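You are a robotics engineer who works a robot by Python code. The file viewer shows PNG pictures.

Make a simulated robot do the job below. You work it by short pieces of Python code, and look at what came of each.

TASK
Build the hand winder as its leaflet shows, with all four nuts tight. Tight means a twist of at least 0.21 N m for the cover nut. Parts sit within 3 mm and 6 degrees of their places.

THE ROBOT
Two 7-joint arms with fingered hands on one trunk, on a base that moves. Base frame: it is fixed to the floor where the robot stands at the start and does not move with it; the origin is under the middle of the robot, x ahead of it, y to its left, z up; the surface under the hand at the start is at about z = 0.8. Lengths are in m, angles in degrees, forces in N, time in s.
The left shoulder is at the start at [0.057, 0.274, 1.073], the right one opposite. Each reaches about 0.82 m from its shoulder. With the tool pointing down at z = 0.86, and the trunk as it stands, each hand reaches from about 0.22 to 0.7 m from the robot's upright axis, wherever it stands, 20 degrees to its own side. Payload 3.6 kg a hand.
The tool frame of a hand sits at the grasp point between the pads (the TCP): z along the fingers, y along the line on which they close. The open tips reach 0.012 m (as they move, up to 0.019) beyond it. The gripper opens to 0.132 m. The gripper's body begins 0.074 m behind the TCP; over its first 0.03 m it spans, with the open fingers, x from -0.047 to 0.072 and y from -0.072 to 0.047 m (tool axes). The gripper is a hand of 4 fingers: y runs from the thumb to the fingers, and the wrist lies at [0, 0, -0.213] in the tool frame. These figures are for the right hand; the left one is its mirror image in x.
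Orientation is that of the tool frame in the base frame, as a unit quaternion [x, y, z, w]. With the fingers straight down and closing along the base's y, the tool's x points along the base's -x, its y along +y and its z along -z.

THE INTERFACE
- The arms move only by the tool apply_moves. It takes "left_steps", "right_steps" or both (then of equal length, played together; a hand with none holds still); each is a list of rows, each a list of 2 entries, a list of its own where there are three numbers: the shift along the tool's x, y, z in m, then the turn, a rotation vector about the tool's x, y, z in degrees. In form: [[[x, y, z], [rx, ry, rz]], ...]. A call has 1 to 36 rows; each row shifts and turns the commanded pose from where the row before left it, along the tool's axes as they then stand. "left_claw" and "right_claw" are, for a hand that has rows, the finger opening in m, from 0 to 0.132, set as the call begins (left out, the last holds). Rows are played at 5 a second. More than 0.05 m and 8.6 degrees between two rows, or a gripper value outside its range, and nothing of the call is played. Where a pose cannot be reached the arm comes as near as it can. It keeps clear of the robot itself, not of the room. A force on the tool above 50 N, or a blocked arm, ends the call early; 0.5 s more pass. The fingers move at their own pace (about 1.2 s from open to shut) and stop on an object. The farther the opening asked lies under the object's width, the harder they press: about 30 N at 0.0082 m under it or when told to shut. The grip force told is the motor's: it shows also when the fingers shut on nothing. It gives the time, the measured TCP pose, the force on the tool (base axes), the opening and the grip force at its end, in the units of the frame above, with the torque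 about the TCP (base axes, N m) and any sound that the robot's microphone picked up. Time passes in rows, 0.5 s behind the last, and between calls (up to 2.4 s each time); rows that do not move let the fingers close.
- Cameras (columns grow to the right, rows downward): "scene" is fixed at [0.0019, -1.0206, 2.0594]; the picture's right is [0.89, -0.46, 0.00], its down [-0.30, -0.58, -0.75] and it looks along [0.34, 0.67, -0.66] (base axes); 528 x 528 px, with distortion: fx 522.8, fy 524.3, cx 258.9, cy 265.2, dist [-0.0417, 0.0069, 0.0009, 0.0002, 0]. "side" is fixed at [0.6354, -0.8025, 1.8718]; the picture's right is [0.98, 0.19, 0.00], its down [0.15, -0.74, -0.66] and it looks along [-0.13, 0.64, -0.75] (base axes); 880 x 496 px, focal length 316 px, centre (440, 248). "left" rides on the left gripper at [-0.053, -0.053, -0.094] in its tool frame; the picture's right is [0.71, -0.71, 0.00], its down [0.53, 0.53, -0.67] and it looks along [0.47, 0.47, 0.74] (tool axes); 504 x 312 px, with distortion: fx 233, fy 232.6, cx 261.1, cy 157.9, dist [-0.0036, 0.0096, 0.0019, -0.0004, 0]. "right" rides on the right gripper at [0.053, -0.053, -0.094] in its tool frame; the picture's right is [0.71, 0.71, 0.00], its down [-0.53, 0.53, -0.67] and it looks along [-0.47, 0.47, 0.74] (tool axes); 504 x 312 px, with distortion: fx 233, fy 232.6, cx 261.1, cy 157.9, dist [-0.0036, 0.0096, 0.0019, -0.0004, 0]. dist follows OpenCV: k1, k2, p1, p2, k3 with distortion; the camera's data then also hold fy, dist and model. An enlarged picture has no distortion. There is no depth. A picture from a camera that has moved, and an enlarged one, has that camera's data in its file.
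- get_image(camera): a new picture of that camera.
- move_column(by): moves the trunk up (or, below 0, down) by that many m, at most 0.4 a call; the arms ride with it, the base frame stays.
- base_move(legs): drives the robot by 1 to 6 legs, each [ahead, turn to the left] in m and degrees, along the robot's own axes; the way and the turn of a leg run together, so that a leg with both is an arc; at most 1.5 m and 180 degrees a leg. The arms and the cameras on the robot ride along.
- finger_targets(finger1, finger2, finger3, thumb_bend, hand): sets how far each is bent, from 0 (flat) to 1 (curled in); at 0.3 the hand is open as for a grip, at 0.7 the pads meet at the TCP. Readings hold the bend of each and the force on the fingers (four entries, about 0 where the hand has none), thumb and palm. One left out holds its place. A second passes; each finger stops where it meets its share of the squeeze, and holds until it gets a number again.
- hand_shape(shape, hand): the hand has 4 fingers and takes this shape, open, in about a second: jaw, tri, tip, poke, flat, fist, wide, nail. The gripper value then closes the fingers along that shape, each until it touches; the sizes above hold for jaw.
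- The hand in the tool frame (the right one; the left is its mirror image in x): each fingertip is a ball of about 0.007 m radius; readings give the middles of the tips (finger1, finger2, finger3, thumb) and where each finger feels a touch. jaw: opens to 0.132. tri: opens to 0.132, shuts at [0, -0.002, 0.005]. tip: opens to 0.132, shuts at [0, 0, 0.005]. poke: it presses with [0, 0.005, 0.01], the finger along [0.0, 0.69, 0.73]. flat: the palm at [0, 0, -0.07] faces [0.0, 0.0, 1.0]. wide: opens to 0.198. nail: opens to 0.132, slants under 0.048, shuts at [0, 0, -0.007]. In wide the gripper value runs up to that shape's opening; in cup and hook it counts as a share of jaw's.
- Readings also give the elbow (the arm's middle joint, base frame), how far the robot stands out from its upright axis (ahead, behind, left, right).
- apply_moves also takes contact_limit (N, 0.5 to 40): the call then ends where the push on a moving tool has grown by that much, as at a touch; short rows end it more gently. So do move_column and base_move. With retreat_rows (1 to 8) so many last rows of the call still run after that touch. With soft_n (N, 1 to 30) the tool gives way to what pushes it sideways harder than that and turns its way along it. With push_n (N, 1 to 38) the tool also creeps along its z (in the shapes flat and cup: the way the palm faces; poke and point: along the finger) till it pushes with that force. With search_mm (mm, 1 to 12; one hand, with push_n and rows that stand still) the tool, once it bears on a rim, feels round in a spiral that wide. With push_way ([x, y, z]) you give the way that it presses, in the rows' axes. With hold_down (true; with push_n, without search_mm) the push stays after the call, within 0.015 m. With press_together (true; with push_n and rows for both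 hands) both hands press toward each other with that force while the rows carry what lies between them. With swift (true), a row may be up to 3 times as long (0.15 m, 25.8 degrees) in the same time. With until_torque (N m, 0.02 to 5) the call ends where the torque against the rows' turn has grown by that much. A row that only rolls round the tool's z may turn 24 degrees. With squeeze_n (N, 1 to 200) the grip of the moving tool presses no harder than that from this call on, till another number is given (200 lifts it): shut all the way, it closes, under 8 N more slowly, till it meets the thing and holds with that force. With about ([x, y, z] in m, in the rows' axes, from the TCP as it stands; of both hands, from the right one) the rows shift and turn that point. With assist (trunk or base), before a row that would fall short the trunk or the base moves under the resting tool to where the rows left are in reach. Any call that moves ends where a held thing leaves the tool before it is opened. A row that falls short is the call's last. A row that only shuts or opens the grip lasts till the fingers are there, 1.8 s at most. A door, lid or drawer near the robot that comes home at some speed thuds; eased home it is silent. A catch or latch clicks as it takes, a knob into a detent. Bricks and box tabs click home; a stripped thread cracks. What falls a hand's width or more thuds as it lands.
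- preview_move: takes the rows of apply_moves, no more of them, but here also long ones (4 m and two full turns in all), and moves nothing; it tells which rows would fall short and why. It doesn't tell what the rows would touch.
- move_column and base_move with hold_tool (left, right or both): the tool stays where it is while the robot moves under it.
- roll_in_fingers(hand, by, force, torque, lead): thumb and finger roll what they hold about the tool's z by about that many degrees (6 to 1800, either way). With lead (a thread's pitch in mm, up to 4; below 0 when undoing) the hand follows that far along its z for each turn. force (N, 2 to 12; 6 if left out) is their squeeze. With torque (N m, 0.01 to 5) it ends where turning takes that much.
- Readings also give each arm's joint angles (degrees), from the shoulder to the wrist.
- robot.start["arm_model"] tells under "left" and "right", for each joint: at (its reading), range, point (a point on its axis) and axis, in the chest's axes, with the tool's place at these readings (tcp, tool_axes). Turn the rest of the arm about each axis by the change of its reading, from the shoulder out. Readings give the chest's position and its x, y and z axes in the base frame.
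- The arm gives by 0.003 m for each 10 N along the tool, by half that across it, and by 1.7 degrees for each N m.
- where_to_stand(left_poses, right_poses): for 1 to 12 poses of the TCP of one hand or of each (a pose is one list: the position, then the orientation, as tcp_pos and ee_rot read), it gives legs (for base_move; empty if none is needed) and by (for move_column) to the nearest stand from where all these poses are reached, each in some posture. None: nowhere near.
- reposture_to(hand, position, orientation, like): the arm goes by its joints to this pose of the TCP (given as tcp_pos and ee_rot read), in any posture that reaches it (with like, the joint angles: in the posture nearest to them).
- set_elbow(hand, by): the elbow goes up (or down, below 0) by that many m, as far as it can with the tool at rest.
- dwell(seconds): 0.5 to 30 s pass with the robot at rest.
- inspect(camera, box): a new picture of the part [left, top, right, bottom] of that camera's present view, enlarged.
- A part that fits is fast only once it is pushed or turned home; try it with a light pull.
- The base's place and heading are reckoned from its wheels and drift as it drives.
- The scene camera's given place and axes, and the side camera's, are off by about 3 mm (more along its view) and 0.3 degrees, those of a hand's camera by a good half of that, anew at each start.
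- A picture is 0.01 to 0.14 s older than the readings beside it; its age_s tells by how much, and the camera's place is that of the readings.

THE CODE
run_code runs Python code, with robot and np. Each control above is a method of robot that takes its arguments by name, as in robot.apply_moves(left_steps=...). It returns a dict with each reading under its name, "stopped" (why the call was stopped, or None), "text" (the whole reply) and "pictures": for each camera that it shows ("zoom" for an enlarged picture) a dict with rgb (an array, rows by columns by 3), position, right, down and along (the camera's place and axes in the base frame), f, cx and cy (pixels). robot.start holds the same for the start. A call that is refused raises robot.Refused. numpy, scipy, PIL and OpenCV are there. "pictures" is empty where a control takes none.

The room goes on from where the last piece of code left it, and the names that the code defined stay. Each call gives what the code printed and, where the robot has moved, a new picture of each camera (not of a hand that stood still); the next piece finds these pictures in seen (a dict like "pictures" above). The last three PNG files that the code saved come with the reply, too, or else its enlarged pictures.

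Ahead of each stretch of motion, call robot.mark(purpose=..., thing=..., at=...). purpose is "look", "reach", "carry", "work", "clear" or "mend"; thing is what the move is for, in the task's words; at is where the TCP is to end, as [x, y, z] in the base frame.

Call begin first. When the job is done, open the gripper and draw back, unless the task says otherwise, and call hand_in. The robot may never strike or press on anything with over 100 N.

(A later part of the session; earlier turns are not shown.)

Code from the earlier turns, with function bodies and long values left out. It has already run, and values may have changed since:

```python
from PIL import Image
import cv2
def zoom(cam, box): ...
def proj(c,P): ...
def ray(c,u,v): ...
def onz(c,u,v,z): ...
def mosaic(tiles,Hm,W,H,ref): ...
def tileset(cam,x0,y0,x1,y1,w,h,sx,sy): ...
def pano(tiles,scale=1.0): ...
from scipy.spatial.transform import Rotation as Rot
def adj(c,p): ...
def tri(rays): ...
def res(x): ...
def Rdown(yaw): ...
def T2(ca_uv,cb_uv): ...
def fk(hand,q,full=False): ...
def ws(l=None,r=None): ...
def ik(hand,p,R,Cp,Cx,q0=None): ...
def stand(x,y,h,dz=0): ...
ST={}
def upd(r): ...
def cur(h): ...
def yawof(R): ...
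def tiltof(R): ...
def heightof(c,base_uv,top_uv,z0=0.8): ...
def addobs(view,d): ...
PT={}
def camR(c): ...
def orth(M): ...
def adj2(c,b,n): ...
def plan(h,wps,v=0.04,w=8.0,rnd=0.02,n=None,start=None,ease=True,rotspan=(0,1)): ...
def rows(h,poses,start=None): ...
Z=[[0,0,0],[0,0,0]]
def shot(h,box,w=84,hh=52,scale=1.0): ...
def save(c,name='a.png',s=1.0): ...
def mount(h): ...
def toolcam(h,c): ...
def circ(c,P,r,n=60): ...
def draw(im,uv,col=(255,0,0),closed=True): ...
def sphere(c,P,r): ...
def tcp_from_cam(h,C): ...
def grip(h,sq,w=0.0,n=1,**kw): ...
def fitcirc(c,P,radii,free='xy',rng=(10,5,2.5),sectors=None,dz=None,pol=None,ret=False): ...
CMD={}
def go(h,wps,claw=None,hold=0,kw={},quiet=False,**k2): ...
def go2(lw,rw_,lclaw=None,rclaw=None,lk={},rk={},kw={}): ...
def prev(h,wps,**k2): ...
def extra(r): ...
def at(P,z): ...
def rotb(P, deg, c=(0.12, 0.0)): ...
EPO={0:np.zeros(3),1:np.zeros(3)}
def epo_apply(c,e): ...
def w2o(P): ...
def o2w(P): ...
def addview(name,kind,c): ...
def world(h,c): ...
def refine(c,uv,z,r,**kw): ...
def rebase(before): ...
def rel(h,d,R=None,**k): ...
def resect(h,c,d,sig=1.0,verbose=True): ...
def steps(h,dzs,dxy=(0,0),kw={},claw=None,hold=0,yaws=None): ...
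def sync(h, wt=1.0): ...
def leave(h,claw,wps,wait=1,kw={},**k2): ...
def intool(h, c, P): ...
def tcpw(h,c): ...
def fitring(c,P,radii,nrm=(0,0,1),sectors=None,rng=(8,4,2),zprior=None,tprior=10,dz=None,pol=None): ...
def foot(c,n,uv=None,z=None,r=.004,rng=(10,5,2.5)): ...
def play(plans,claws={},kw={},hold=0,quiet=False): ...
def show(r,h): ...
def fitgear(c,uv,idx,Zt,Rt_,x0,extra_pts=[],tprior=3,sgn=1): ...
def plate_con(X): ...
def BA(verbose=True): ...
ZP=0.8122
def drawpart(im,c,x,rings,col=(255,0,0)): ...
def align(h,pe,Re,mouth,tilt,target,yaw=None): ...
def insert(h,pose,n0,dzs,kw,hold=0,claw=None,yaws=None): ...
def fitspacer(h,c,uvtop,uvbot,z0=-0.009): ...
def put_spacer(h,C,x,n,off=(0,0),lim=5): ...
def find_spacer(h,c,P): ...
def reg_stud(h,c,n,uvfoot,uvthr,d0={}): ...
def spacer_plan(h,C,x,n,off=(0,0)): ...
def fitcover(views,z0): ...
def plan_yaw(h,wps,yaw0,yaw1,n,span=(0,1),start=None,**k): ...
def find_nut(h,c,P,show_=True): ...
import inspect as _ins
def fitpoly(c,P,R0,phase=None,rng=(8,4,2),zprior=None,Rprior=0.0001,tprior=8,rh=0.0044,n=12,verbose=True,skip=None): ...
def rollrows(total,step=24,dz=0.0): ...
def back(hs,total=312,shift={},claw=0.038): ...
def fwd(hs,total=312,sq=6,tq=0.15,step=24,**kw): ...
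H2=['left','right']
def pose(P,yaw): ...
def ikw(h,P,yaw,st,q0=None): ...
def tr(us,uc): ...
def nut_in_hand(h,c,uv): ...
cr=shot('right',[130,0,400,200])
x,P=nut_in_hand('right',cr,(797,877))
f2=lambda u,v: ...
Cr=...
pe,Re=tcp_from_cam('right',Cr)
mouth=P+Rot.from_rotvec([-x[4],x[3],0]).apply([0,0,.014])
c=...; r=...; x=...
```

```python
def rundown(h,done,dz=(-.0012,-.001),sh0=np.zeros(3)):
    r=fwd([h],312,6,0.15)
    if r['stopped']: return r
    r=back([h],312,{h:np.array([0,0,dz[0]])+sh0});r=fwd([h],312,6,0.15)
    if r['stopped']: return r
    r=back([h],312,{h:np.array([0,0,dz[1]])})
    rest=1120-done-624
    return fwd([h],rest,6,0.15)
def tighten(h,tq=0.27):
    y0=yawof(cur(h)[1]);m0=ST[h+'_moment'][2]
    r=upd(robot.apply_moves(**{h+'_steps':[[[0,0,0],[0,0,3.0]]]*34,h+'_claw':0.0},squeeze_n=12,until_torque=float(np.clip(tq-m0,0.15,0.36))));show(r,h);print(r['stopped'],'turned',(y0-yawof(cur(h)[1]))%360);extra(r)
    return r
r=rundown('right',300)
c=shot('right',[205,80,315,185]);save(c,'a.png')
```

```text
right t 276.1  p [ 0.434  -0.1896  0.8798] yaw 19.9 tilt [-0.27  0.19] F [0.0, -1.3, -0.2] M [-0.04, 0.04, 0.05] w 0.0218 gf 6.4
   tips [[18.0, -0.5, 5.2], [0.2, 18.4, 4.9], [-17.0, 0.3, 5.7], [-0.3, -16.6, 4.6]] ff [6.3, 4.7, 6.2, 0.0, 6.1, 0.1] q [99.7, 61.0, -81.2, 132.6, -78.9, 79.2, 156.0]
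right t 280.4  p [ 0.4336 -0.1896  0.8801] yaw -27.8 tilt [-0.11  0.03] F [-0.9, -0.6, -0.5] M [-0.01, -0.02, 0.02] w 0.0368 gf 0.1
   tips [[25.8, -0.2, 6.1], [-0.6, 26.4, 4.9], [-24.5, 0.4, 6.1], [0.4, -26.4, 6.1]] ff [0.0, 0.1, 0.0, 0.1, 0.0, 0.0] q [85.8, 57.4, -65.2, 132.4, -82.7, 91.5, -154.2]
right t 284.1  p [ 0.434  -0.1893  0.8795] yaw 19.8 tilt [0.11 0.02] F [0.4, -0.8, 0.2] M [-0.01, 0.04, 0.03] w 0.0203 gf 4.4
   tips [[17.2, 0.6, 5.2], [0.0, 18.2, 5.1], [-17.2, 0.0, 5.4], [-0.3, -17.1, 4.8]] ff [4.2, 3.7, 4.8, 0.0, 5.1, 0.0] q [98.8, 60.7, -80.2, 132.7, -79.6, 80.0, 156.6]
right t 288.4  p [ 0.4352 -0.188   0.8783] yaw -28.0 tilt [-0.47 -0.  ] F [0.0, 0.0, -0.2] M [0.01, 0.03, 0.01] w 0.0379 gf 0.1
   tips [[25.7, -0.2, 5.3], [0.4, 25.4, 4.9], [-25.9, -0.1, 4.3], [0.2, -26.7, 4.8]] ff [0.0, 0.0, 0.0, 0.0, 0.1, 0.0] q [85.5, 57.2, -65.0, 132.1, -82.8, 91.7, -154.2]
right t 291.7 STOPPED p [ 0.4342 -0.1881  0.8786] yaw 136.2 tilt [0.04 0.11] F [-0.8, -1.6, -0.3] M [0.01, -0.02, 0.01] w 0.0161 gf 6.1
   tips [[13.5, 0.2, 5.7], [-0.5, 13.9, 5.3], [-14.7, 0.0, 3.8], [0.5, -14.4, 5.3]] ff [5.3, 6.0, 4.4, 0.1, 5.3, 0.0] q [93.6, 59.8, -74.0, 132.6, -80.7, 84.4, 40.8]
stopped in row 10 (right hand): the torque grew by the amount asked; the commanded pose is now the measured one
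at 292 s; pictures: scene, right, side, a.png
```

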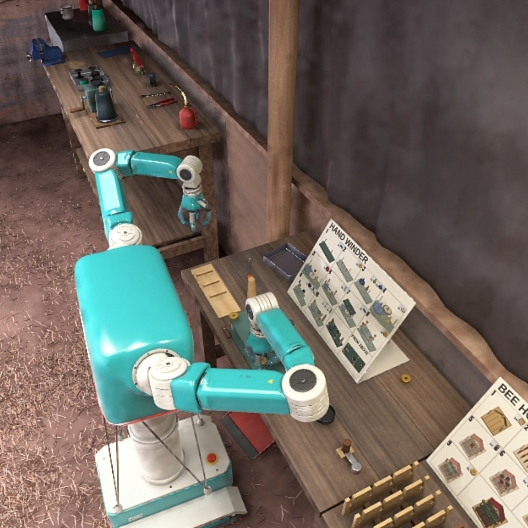

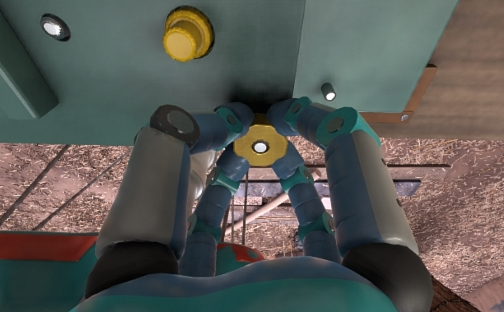

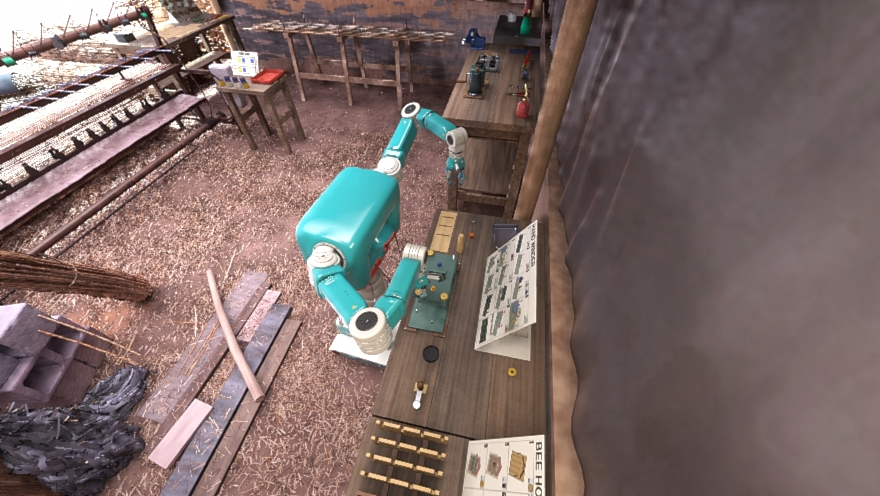

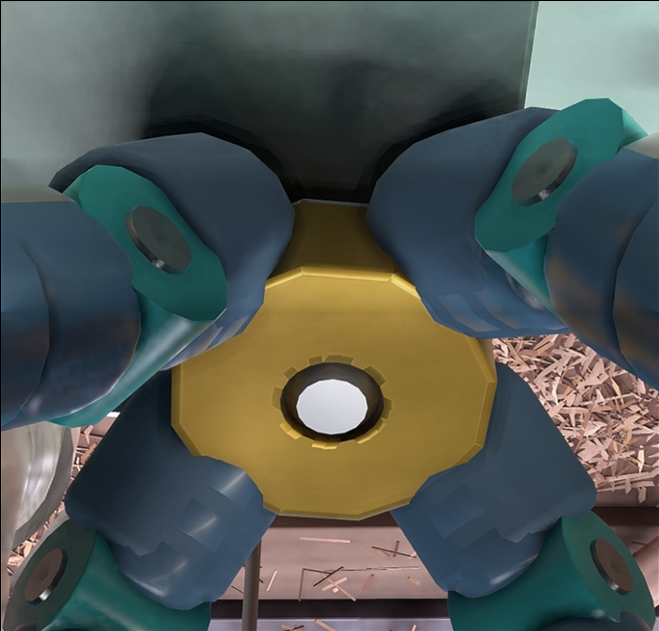

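```python
robot.mark(purpose='work',thing='tighten the nut on the third stud',at=at(PT['S3'],.879))
c0=c
r=tighten('right',0.28)
c=shot('right',[205,80,315,185]);Image.fromarray(np.hstack([c0['rgb'],c['rgb']])).save('a.png')
```

```text
right t 295.0 STOPPED p [ 0.4338 -0.1882  0.8784] yaw 102.7 tilt [-0.04  0.32] F [0.6, -0.1, 0.6] M [-0.02, 0.03, -0.01] w 0.0147 gf 12.2
   tips [[13.5, 0.2, 5.7], [0.2, 12.5, 4.4], [-13.7, -0.2, 3.5], [0.5, -14.4, 5.3]] ff [10.4, 12.0, 9.9, 0.0, 11.3, 0.0] q [94.3, 60.1, -74.9, 132.8, -80.5, 83.7, 74.2]
stopped in row 13 (right hand): the torque grew by the amount asked; the commanded pose is now the measured one turned 33.543267077182676
  >> right_touch: [[0.0129, 0.0001, 0.0044], [-0.0002, 0.0131, 0.0045], [-0.0129, 0.0002, 0.0038], [-0.0002, -0.0133, 0.0047]]
  >> stopped in row 13 (right hand): the torque grew by the amount asked; the commanded pose is now the measured one
at 295 s; pictures: scene, right, side, a.png
```

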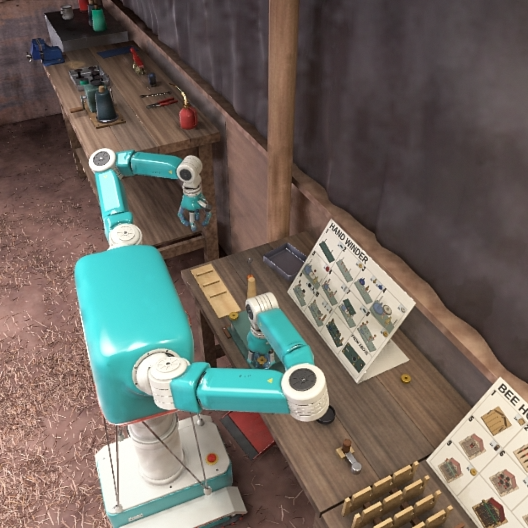

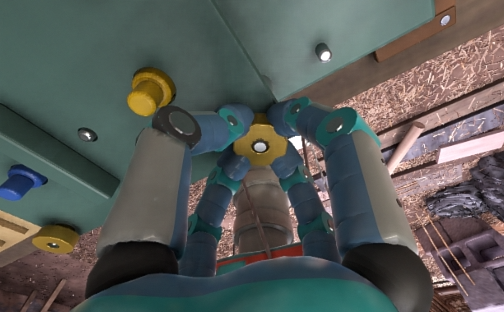

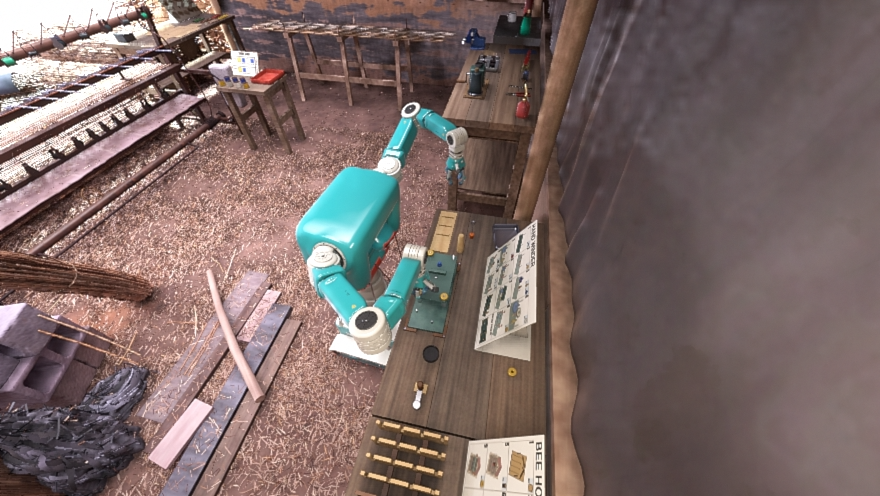

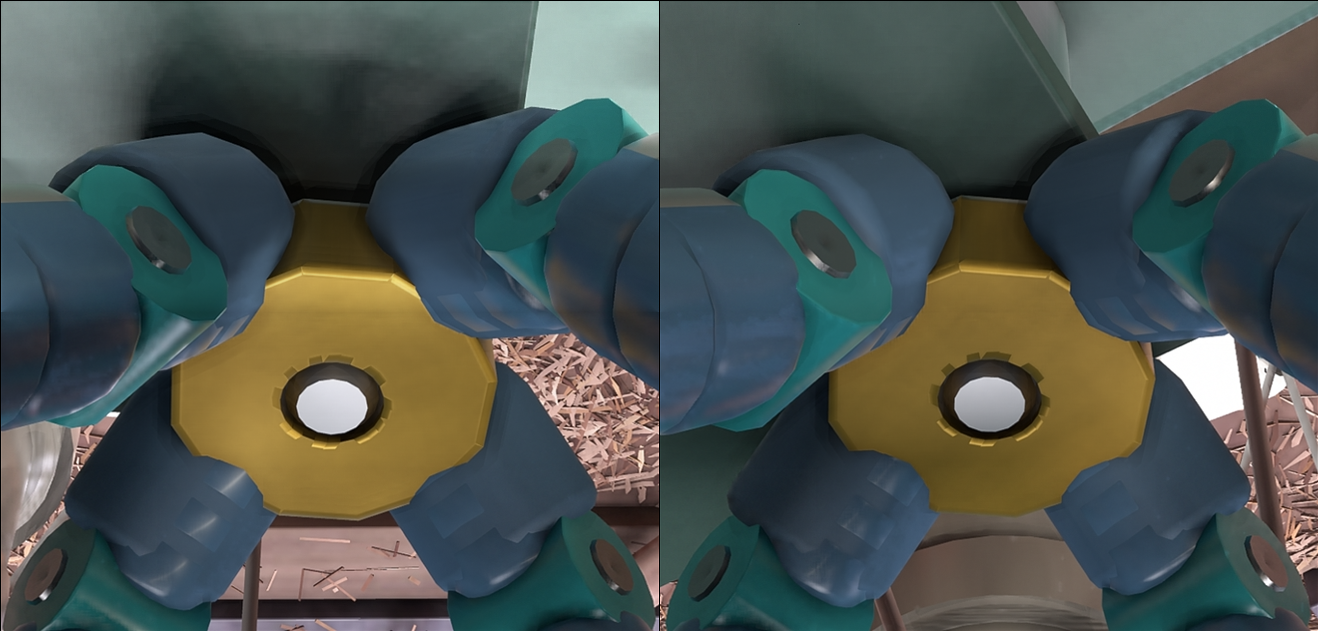

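```python
robot.mark(purpose='mend',thing='grip on the third nut',at=at(PT['S3'],.880))
r=upd(robot.apply_moves(right_steps=[Z,[[0,0,-.0018],[0,0,-8]],[[0,0,0],[0,0,-20]]],right_claw=0.038));show(r,'right')
c0=shot('right',[205,80,315,185])
x,o=fitpoly(toolcam('right',c0),[0,0,.001],0.01415,Rprior=0.0001,rng=(14,8,4,2))
r=grip('right',12,n=2)
c=shot('right',[205,80,315,185]);Image.fromarray(np.hstack([c0['rgb'],c['rgb']])).save('a.png')
```

```text
right t 296.9  p [ 0.4341 -0.1887  0.8804] yaw 130.7 tilt [-0.16  0.2 ] F [-0.2, -0.7, 0.2] M [-0.02, -0.02, 0.0] w 0.038 gf 0.0
   tips [[25.9, 0.5, 5.2], [0.4, 25.8, 6.2], [-26.5, -0.3, 4.9], [-0.1, -26.7, 5.4]] ff [0.0, 0.1, 0.0, 0.1, 0.0, 0.0] q [92.7, 59.8, -72.6, 132.6, -80.6, 85.5, 46.4]
poly [ 1.41 -1.49 -2.45] tilt [ 3.2 -2. ] ph 5.6 R 14.15 inl 0.75
right t 298.2  p [ 0.4342 -0.1889  0.8799] yaw 130.7 tilt [0.15 0.06] F [0.3, 0.2, 0.2] M [0.01, 0.0, 0.15] w 0.0231 gf 11.9
   tips [[17.2, -0.3, 4.2], [0.5, 17.1, 4.6], [-17.5, 0.4, 4.7], [-0.6, -19.2, 5.0]] ff [10.0, 11.6, 11.1, 0.0, 12.1, 0.0] q [92.8, 59.8, -72.8, 132.7, -80.8, 85.5, 46.4]
  >> left_mean force: [-0.01, -0.32, -0.07]
  >> right_mean force: [-0.3, -0.29, 0.18]
  >> right_touch: [[0.0125, 0.0008, 0.0053], [-0.0005, 0.0128, 0.0052], [-0.0151, -0.0016, 0.0057], [-0.0003, -0.0146, 0.0054]]
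at 298 s; pictures: scene, right, side, a.png
```

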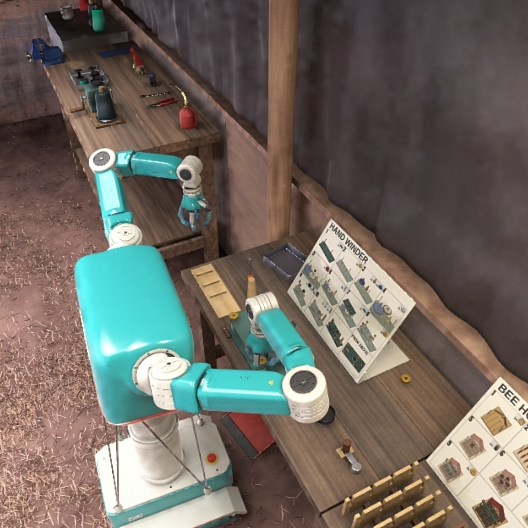

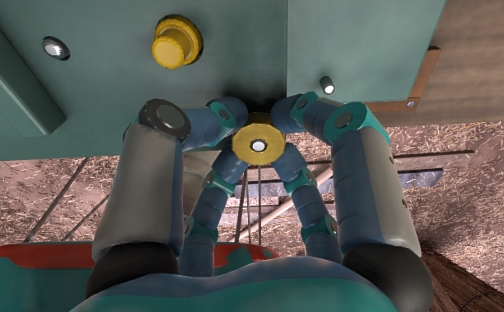

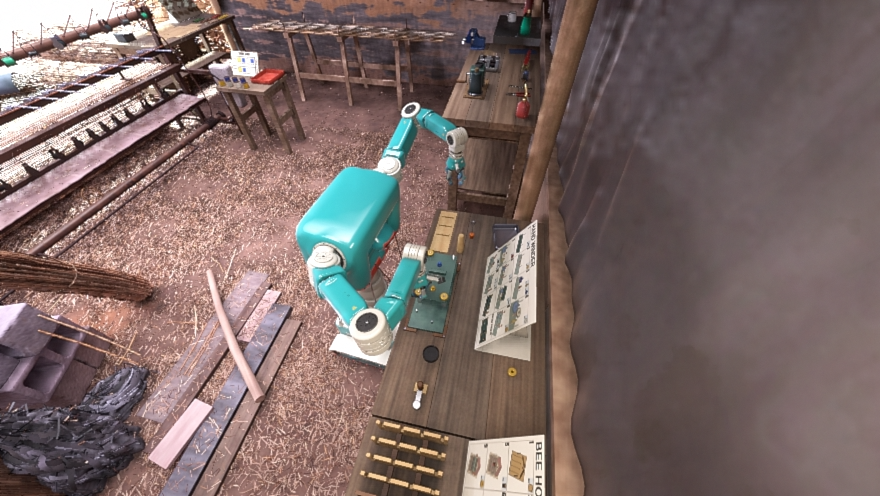

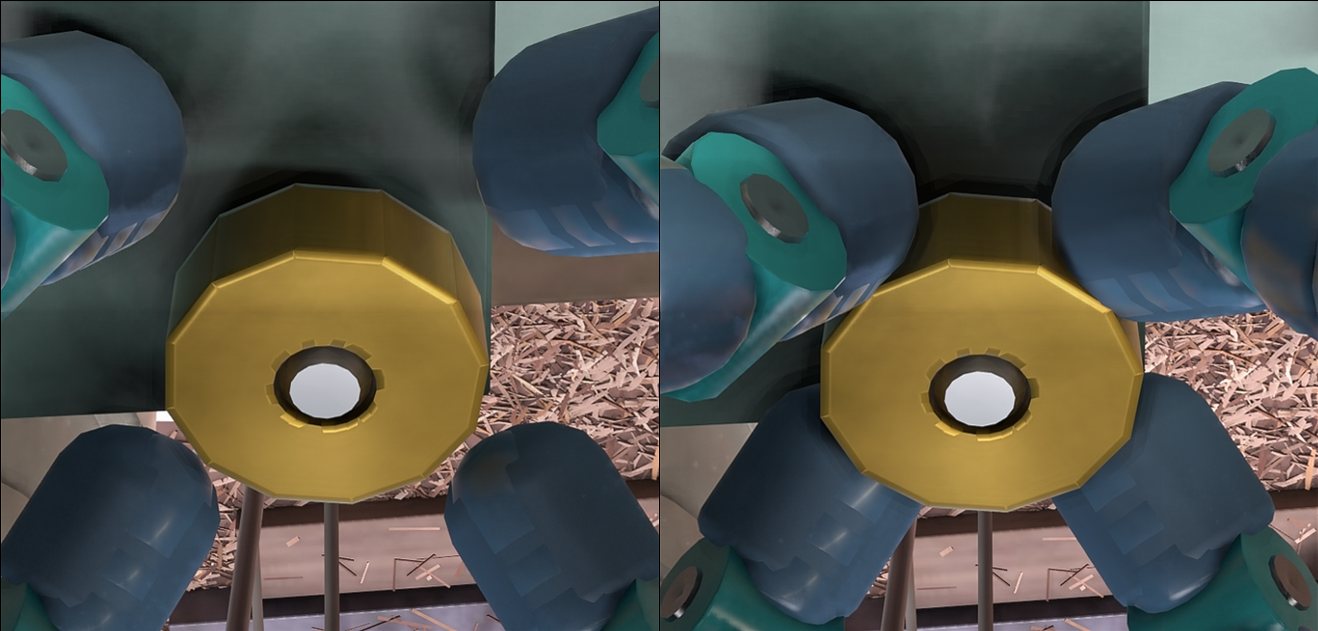

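```python
robot.mark(purpose='work',thing='tighten the nut on the third stud',at=at(PT['S3'],.880))
def nudge(h,deg):
    r=upd(robot.apply_moves(**{h+'_steps':[[[0,0,0],[0,0,deg/2]]]*2+[Z]*3}));show(r,h);extra(r);return ST[h+'_moment'][2]
for i in range(5):
    m=nudge('right',5 if ST['right_moment'][2]<0.22 else 3)
    if m>=0.29: break
c1=shot('right',[205,80,315,185]);Image.fromarray(np.hstack([c['rgb'],c1['rgb']])).save('a.png')
```

```text
right t 299.4  p [ 0.4342 -0.1892  0.88  ] yaw 126.0 tilt [ 0. -0.] F [-0.4, -5.1, 0.7] M [0.03, -0.03, 0.2] w 0.0229 gf 12.1
   tips [[17.2, -0.3, 4.2], [0.5, 17.1, 4.6], [-19.0, -0.2, 5.3], [-0.6, -19.2, 5.0]] ff [10.0, 13.1, 12.9, 0.0, 11.5, 0.0] q [92.8, 59.8, -72.8, 132.6, -80.7, 85.4, 51.0]
  >> left_mean force: [0.04, 0.16, 0.49]
  >> right_mean force: [0.31, -3.34, -0.1]
  >> right_touch: [[0.0135, 0.0003, 0.0047], [-0.0008, 0.0146, 0.0045], [-0.0147, -0.002, 0.005], [-0.0013, -0.0143, 0.0056]]
right t 300.9  p [ 0.4336 -0.1891  0.88  ] yaw 120.7 tilt [-0.14  0.21] F [-0.1, -3.3, 1.1] M [-0.02, 0.02, 0.09] w 0.0228 gf 11.9
   tips [[17.2, -0.3, 4.2], [0.5, 17.1, 4.6], [-19.0, -0.2, 5.3], [-0.6, -19.2, 5.0]] ff [9.7, 10.9, 10.8, 0.1, 11.8, 0.0] q [92.9, 59.9, -72.9, 132.7, -80.4, 85.2, 56.3]
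  >> left_mean force: [0.23, -0.07, 0.24]
  >> right_mean force: [-0.5, -3.38, 0.21]
  >> right_touch: [[0.0131, -0.0012, 0.0053], [-0.0004, 0.0127, 0.005], [-0.0147, -0.0003, 0.0054], [-0.001, -0.0151, 0.0048]]
right t 302.4  p [ 0.4336 -0.1885  0.88  ] yaw 115.7 tilt [ 0. -0.] F [-2.3, -0.4, -0.2] M [0.0, 0.05, 0.04] w 0.0227 gf 12.4
   tips [[17.2, -0.3, 4.2], [0.5, 17.1, 4.6], [-17.6, 0.3, 4.2], [-0.6, -19.2, 5.0]] ff [9.0, 10.9, 10.1, 0.1, 9.6, 0.1] q [93.1, 59.8, -73.2, 132.7, -80.7, 85.2, 61.4]
  >> left_mean force: [-0.1, -0.12, -0.01]
  >> right_mean force: [-2.16, 0.38, 0.03]
  >> right_touch: [[0.0123, -0.001, 0.0052], [0.0003, 0.0128, 0.0045], [-0.0139, 0.001, 0.0054], [-0.0012, -0.0142, 0.0057]]
right t 303.9  p [ 0.4337 -0.1883  0.8799] yaw 111.0 tilt [-0.19  0.13] F [-1.4, -0.2, -0.4] M [-0.05, 0.03, 0.13] w 0.0227 gf 11.3
   tips [[17.2, -0.3, 4.2], [0.5, 17.1, 4.6], [-16.7, 0.1, 5.0], [-0.4, -16.9, 4.9]] ff [9.2, 11.0, 10.1, 0.0, 9.9, 0.0] q [94.9, 60.1, -75.2, 132.7, -80.2, 83.6, 65.9]
  >> left_mean force: [0.11, 0.26, 0.12]
  >> right_mean force: [-1.67, -0.13, -0.02]
  >> right_touch: [[0.0134, -0.001, 0.0045], [0.001, 0.0132, 0.0047], [-0.0131, 0.001, 0.005], [-0.0005, -0.0135, 0.0057]]
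right t 305.4  p [ 0.4333 -0.1897  0.8803] yaw 105.8 tilt [-0.14  0.39] F [-0.9, -1.3, 0.1] M [-0.01, 0.02, 0.15] w 0.0224 gf 11.8
   tips [[17.2, -0.3, 4.2], [0.5, 17.1, 4.6], [-16.7, 0.1, 5.0], [-0.4, -16.9, 4.9]] ff [10.1, 10.9, 9.9, 0.1, 10.2, 0.0] q [95.0, 60.3, -75.3, 132.7, -80.0, 83.4, 70.9]
  >> left_mean force: [0.01, 0.02, -0.03]
  >> right_mean force: [-0.97, -1.03, -0.11]
  >> right_touch: [[0.0129, -0.0002, 0.0046], [-0.0002, 0.0137, 0.0048], [-0.0132, 0.0, 0.0057], [-0.0002, -0.013, 0.0046]]
at 305 s; pictures: scene, right, side, a.png
```

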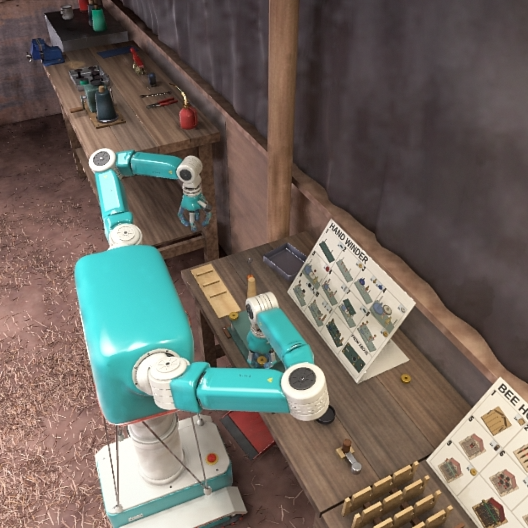

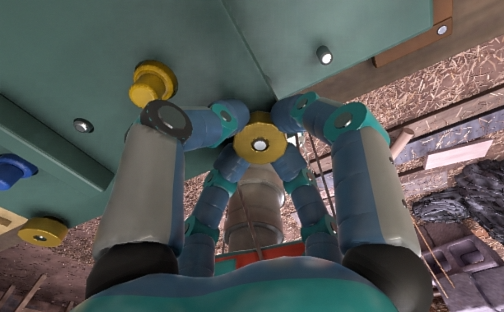

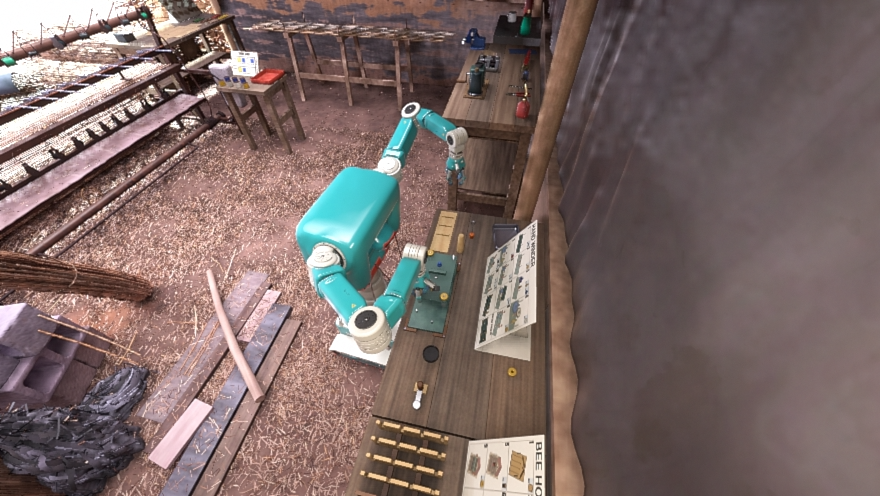

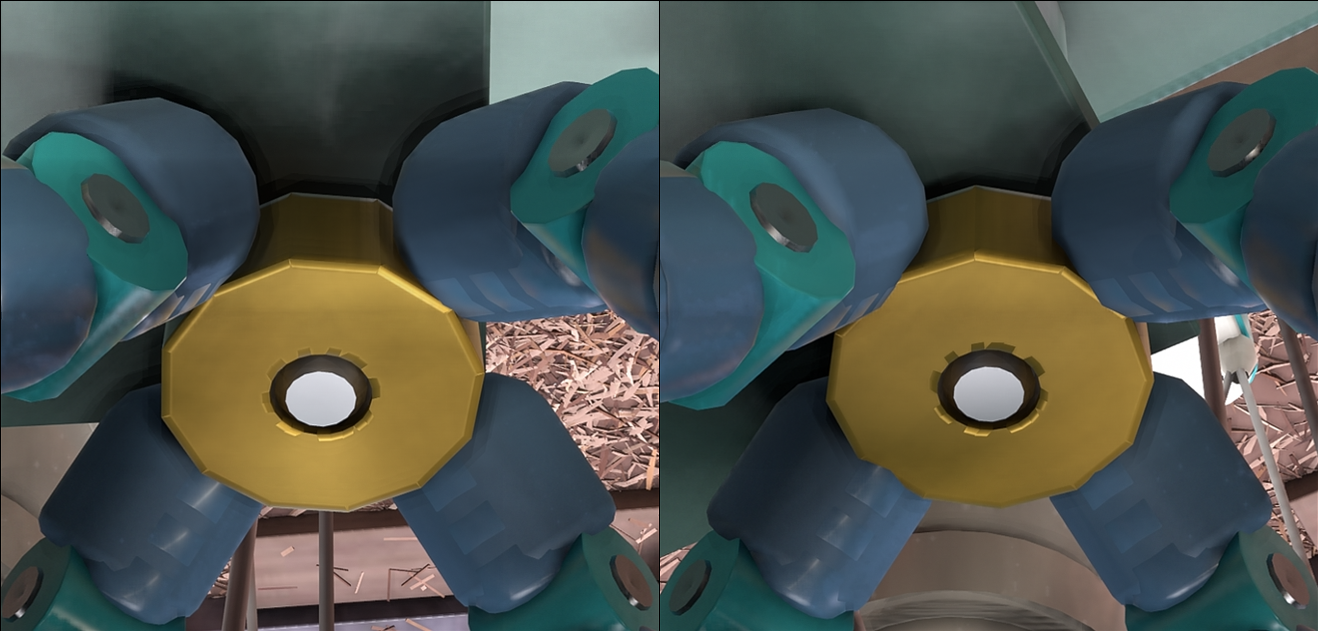

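```python
r=upd(robot.apply_moves(right_steps=[Z,[[0,0,0],[0,0,2]],[[0,0,0],[0,0,2]],Z,Z],right_claw=0.0,squeeze_n=20));show(r,'right');extra(r)
c2=shot('right',[205,80,315,185]);Image.fromarray(np.hstack([c1['rgb'],c2['rgb']])).save('a.png')
```

```text
right t 306.5  p [ 0.4334 -0.1897  0.8799] yaw 102.2 tilt [-0.43  0.2 ] F [1.0, -2.5, 0.3] M [-0.03, 0.02, 0.28] w 0.0224 gf 19.9
   tips [[15.6, -0.3, 4.0], [0.0, 15.7, 5.0], [-16.9, -0.2, 4.1], [0.0, -17.3, 3.8]] ff [18.3, 18.6, 16.9, 0.1, 18.8, 0.0] q [95.0, 60.2, -75.5, 132.6, -79.9, 83.4, 74.7]
  >> left_mean force: [0.11, -0.04, 0.06]
  >> right_mean force: [0.36, -1.29, 0.41]
  >> right_touch: [[0.0131, 0.0001, 0.004], [-0.0006, 0.0134, 0.0049], [-0.013, -0.0005, 0.0039], [-0.0001, -0.013, 0.0034]]
at 307 s; pictures: scene, right, side, a.png
```

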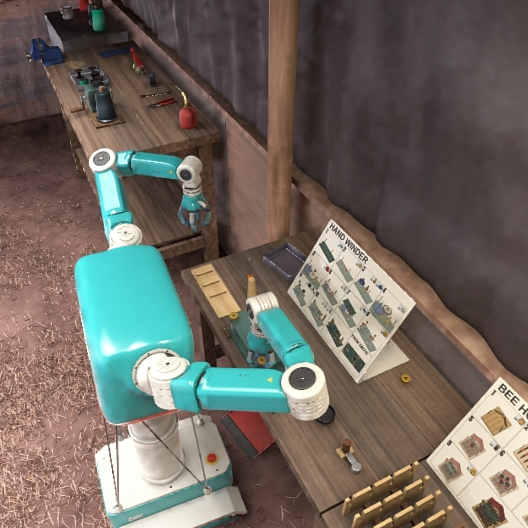

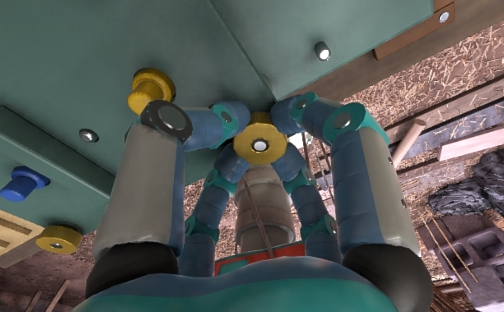

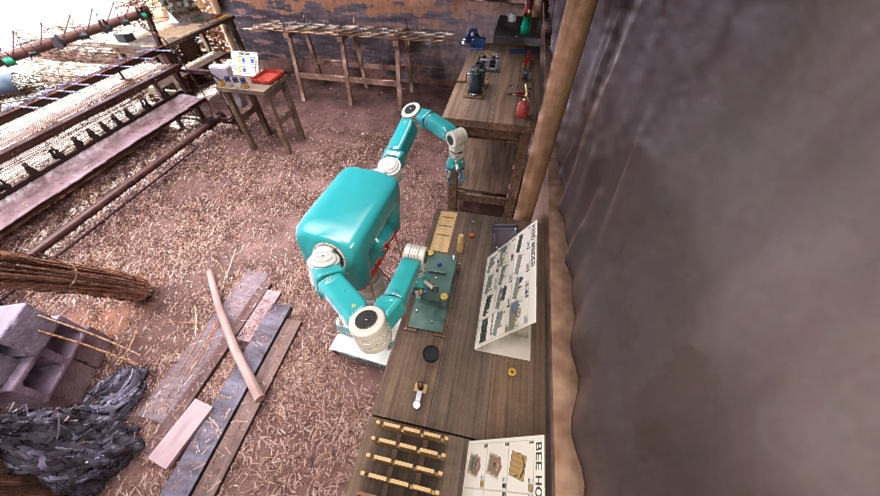

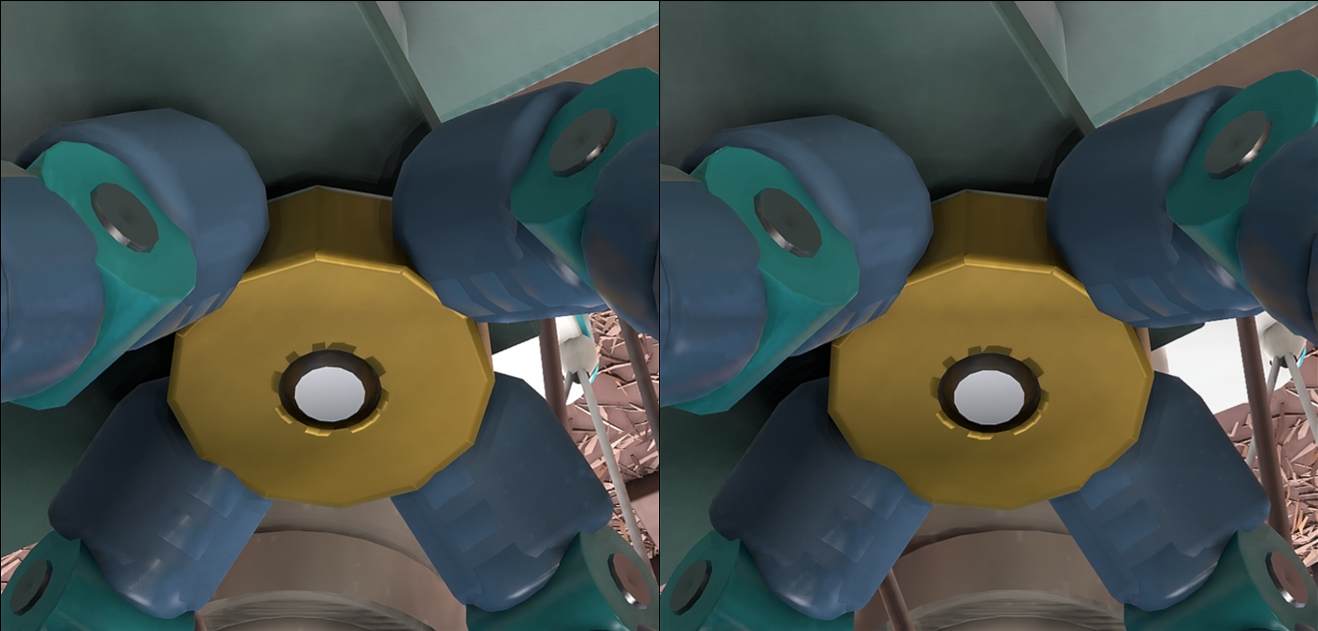

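```python
m=nudge('right',3)
c3=shot('right',[205,80,315,185]);Image.fromarray(np.hstack([c2['rgb'],c3['rgb']])).save('a.png')
```

```text
right t 307.6  p [ 0.4335 -0.1897  0.88  ] yaw 99.3 tilt [-0.13  0.56] F [-1.9, -0.6, -0.3] M [0.02, 0.03, 0.34] w 0.0226 gf 19.8
   tips [[15.6, -0.3, 4.0], [0.0, 15.7, 5.0], [-16.9, -0.2, 4.1], [-0.2, -16.3, 4.0]] ff [18.3, 19.9, 18.0, 0.0, 18.4, 0.0] q [95.0, 60.4, -75.5, 132.8, -80.1, 83.0, 77.5]
  >> left_mean force: [0.06, -0.03, -0.21]
  >> right_mean force: [-1.15, -1.08, -0.13]
  >> right_touch: [[0.0138, 0.0, 0.0037], [0.0009, 0.0131, 0.0049], [-0.0138, -0.0004, 0.0044], [0.0, -0.0132, 0.0043]]
at 308 s; pictures: scene, side, a.png
```

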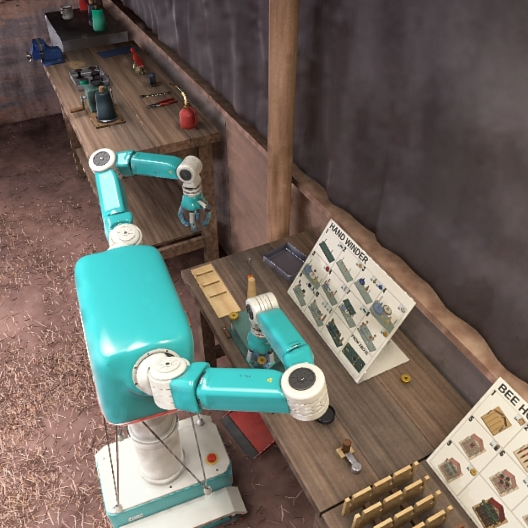

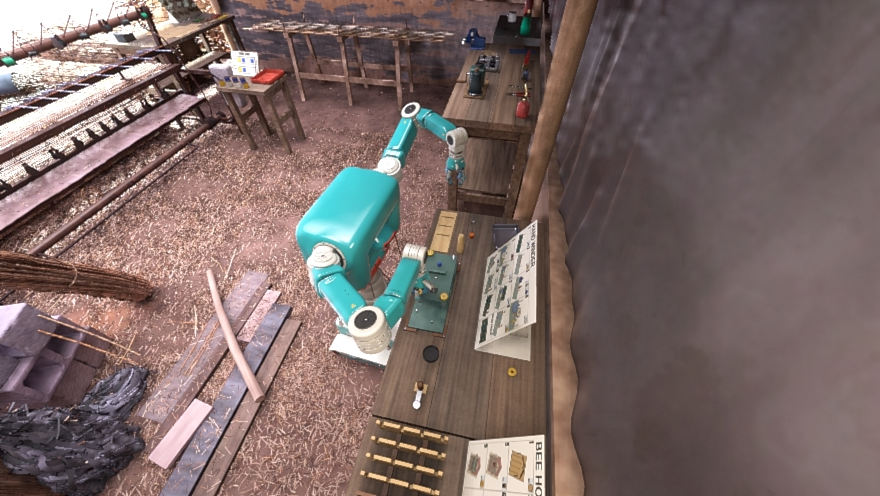

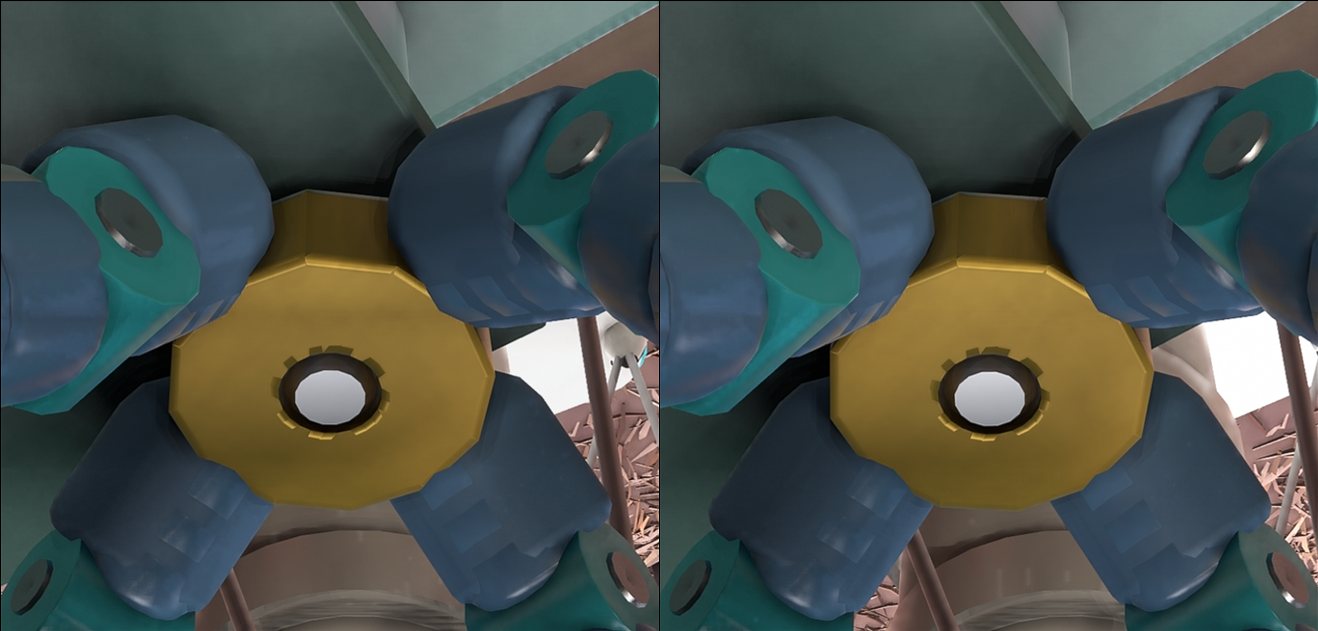

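```python
CMD['right']=(cur('right')[0],Rdown(yawof(cur('right')[1])));y0=yawof(CMD['right'][1])
pr=plan_yaw('right',[at(CMD['right'][0],.925),(0.56,-0.38,0.92),(0.67,-0.425,0.90)],y0,45,14,span=(0.15,1),rnd=0.05)
t=robot.preview_move(right_steps=rows('right',pr,CMD['right']))['text'];print(t.split('\n')[0])
if t.startswith('every'):
    robot.mark(purpose='reach',thing='fourth nut',at=at(PT['nut4'],.8145))
    r=play({'right':[CMD['right']]+pr},{'right':0.044},dict(squeeze_n=8))
    before={h:cur(h) for h in H2}
    r=upd(robot.base_move(legs=[[0,14]],hold_tool='right'));show(r,'right');show(r,'left');extra(r);print(ST['robot x, y, heading'],ST['right_elbow'])
    print(before['right'][0],CMD['right'][0])
```

```text
every row is in reach
right t 311.9  p [ 0.668  -0.4269  0.8983] yaw 44.3 tilt [-0.13  0.32] F [-0.1, -0.9, -0.5] M [0.06, 0.01, -0.01] w 0.0431 gf 0.1
   tips [[29.1, -0.3, 6.3], [-0.3, 27.7, 5.5], [-28.3, 0.3, 5.1], [-0.5, -29.4, 5.1]] ff [0.0, 0.0, 0.0, 0.0, 0.0, 0.0] q [90.5, 61.5, -77.9, 64.7, -80.3, 90.6, 62.7]
   meas-cmd mm [-2.  -1.9 -1.7]
right t 315.1  p [ 0.6664 -0.4262  0.898 ] yaw 44.4 tilt [-0.09  0.21] F [0.1, 0.4, -0.9] M [-0.02, -0.03, 0.01] w 0.0431 gf 0.1
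   tips [[29.1, -0.3, 6.3], [-0.3, 27.7, 5.5], [-29.0, 0.4, 4.6], [-0.5, -29.4, 5.1]] ff [0.1, 0.1, 0.1, 0.0, 0.1, 0.1] q [82.7, 88.4, -76.4, 87.5, -77.3, 87.0, 71.4]
left t 315.1  p [0.3656 0.4645 0.9635] yaw -16.7 tilt [ 0.45 -0.07] F [0.3, 0.6, 0.2] M [0.01, -0.03, -0.01] w 0.0435 gf 0.1
   tips [[-29.7, -0.3, 4.9], [-0.1, 27.9, 5.8], [27.7, -0.3, 5.3], [0.5, -28.0, 5.8]] ff [0.0, 0.1, 0.0, 0.1, 0.0, 0.0] q [88.4, 113.6, -69.9, 127.1, -66.7, 90.7, -80.8]
[0.1202, -0.0092, 8.7] [0.3959, -0.5299, 1.1217]
[ 0.668  -0.4269  0.8983] [ 0.67  -0.425  0.9  ]
at 315 s; pictures: scene, right, left, side
```

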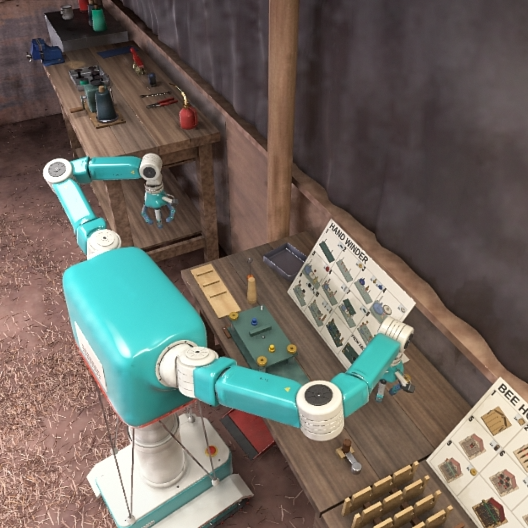

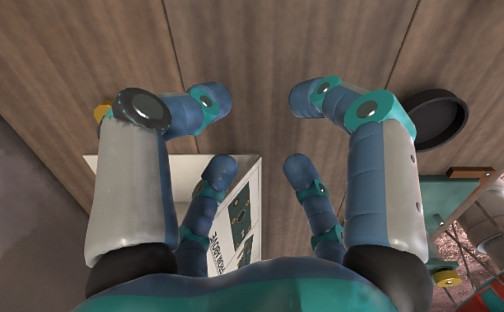

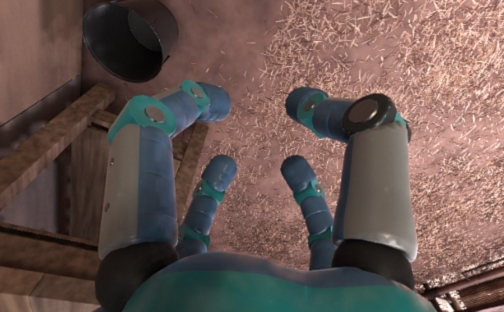

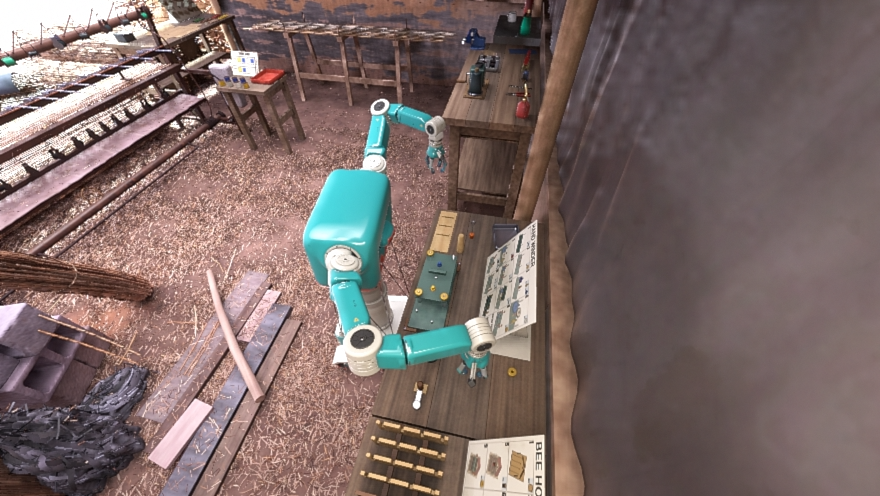

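```python
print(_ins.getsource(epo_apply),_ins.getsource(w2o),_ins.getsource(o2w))
EPO[2]=np.zeros(3);EP=2
c=shot('right',[60,70,504,220]);cw=world('right',c);im=c['rgb'].copy()
PT['lf_br']=np.array([0.6677,-0.3346,0.8008]);PT['foot']=np.array([0.8587,-0.3368,0.8008])
for n in('lf_br','foot','nut4','j4','drum'):
    u=proj(cw,PT[n]);print(n,u.round());cv2.drawMarker(im,tuple(u.round().astype(int)),(255,0,0),cv2.MARKER_CROSS,30,1)
print(im.shape);Image.fromarray(im).resize((im.shape[1]//2,im.shape[0]//2),Image.LANCZOS).save('a.png')
```

```text
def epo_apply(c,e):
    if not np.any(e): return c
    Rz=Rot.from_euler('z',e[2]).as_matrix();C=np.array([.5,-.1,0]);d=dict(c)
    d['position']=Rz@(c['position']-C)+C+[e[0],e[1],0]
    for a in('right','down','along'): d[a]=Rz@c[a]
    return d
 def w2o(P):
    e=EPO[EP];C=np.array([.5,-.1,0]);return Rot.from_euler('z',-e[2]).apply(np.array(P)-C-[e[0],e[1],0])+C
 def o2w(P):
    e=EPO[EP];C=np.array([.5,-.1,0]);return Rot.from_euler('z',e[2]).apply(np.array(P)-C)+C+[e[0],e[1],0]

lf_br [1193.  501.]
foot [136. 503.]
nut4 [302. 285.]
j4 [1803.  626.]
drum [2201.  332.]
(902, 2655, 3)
at 315 s; pictures: a.png
```

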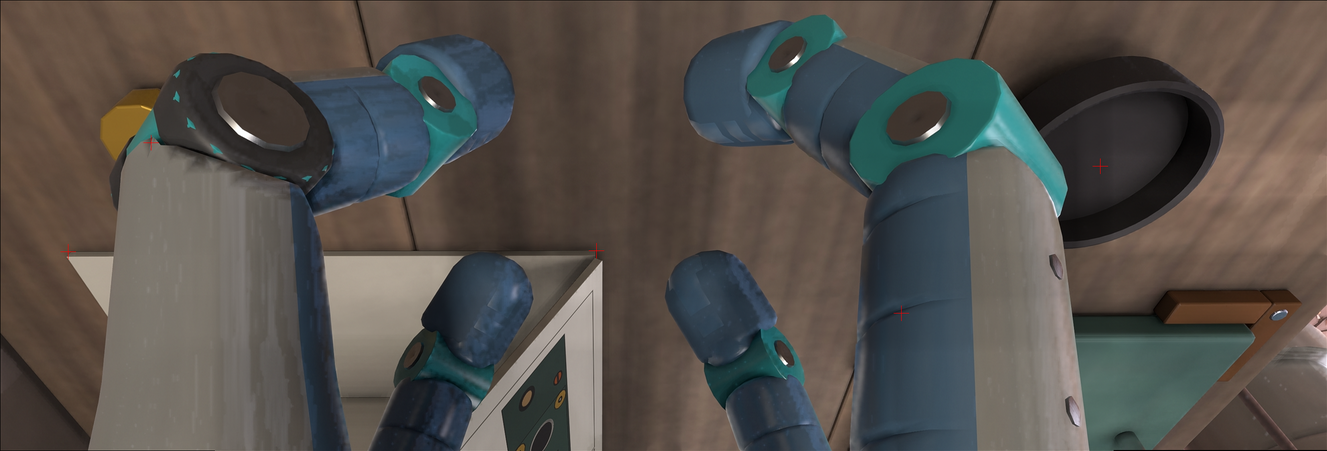

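```python
CMD['right']=(cur('right')[0]+[.0005,0,.0003],Rdown(44.4));CMD['left']=(cur('left')[0],Rdown(yawof(cur('left')[1])))
wps=[(0.775,-0.418,0.88),((0.797,-0.402,0.838),45)]
if prev('right',wps+[],rnd=0.04) :
    print(robot.preview_move(right_steps=rows('right',plan('right',[(0.775,-0.418,0.88),(0.797,-0.402,0.838),(at(PT['nut4'],.8135),45)],start=CMD['right']),CMD['right']))['text'].split('\n')[0])
    r=go('right',wps,v=0.025,rnd=0.04);print(ST['right_elbow'])
    c=shot('right',[190,50,330,200]);Q,Rw=find_nut('right',c,at(PT['nut4'],0.8135));Image.fromarray(c['ov']).save('a.png')
    x,o=fitpoly(toolcam('right',c),Q,0.0135,zprior=1e-4,Rprior=0.001)
    cs=shot('side',[470,290,560,400],w=146,hh=82);save(cs,'side.png')
```

```text
every row is in reach
every row is in reach
right t 317.6  p [ 0.7962 -0.4013  0.8388] yaw 45.0 tilt [-0.04  0.11] F [0.0, 0.3, 0.6] M [0.0, -0.02, 0.0] w 0.0431 gf 0.1
   tips [[29.1, -0.3, 6.3], [-0.3, 27.7, 5.5], [-29.0, 0.4, 4.6], [-0.5, -29.4, 5.1]] ff [0.0, 0.0, 0.0, 0.0, 0.1, 0.0] q [82.9, 54.8, -78.0, 34.7, -81.9, 86.3, 50.3]
   meas-cmd mm [-0.8  0.7  0.8]
[0.5064, -0.4034, 1.0671]
right nut top in tool [-10.8   7.1  25.7] pred [-9.4  6.3 25.7] q 0.92 [0.0044 0.0139]
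poly [-10.93   7.06  25.65] tilt [1.1 0.8] ph 25.8 R 14.34 inl 0.93
at 318 s; pictures: scene, right, side, a.png, side.png
```

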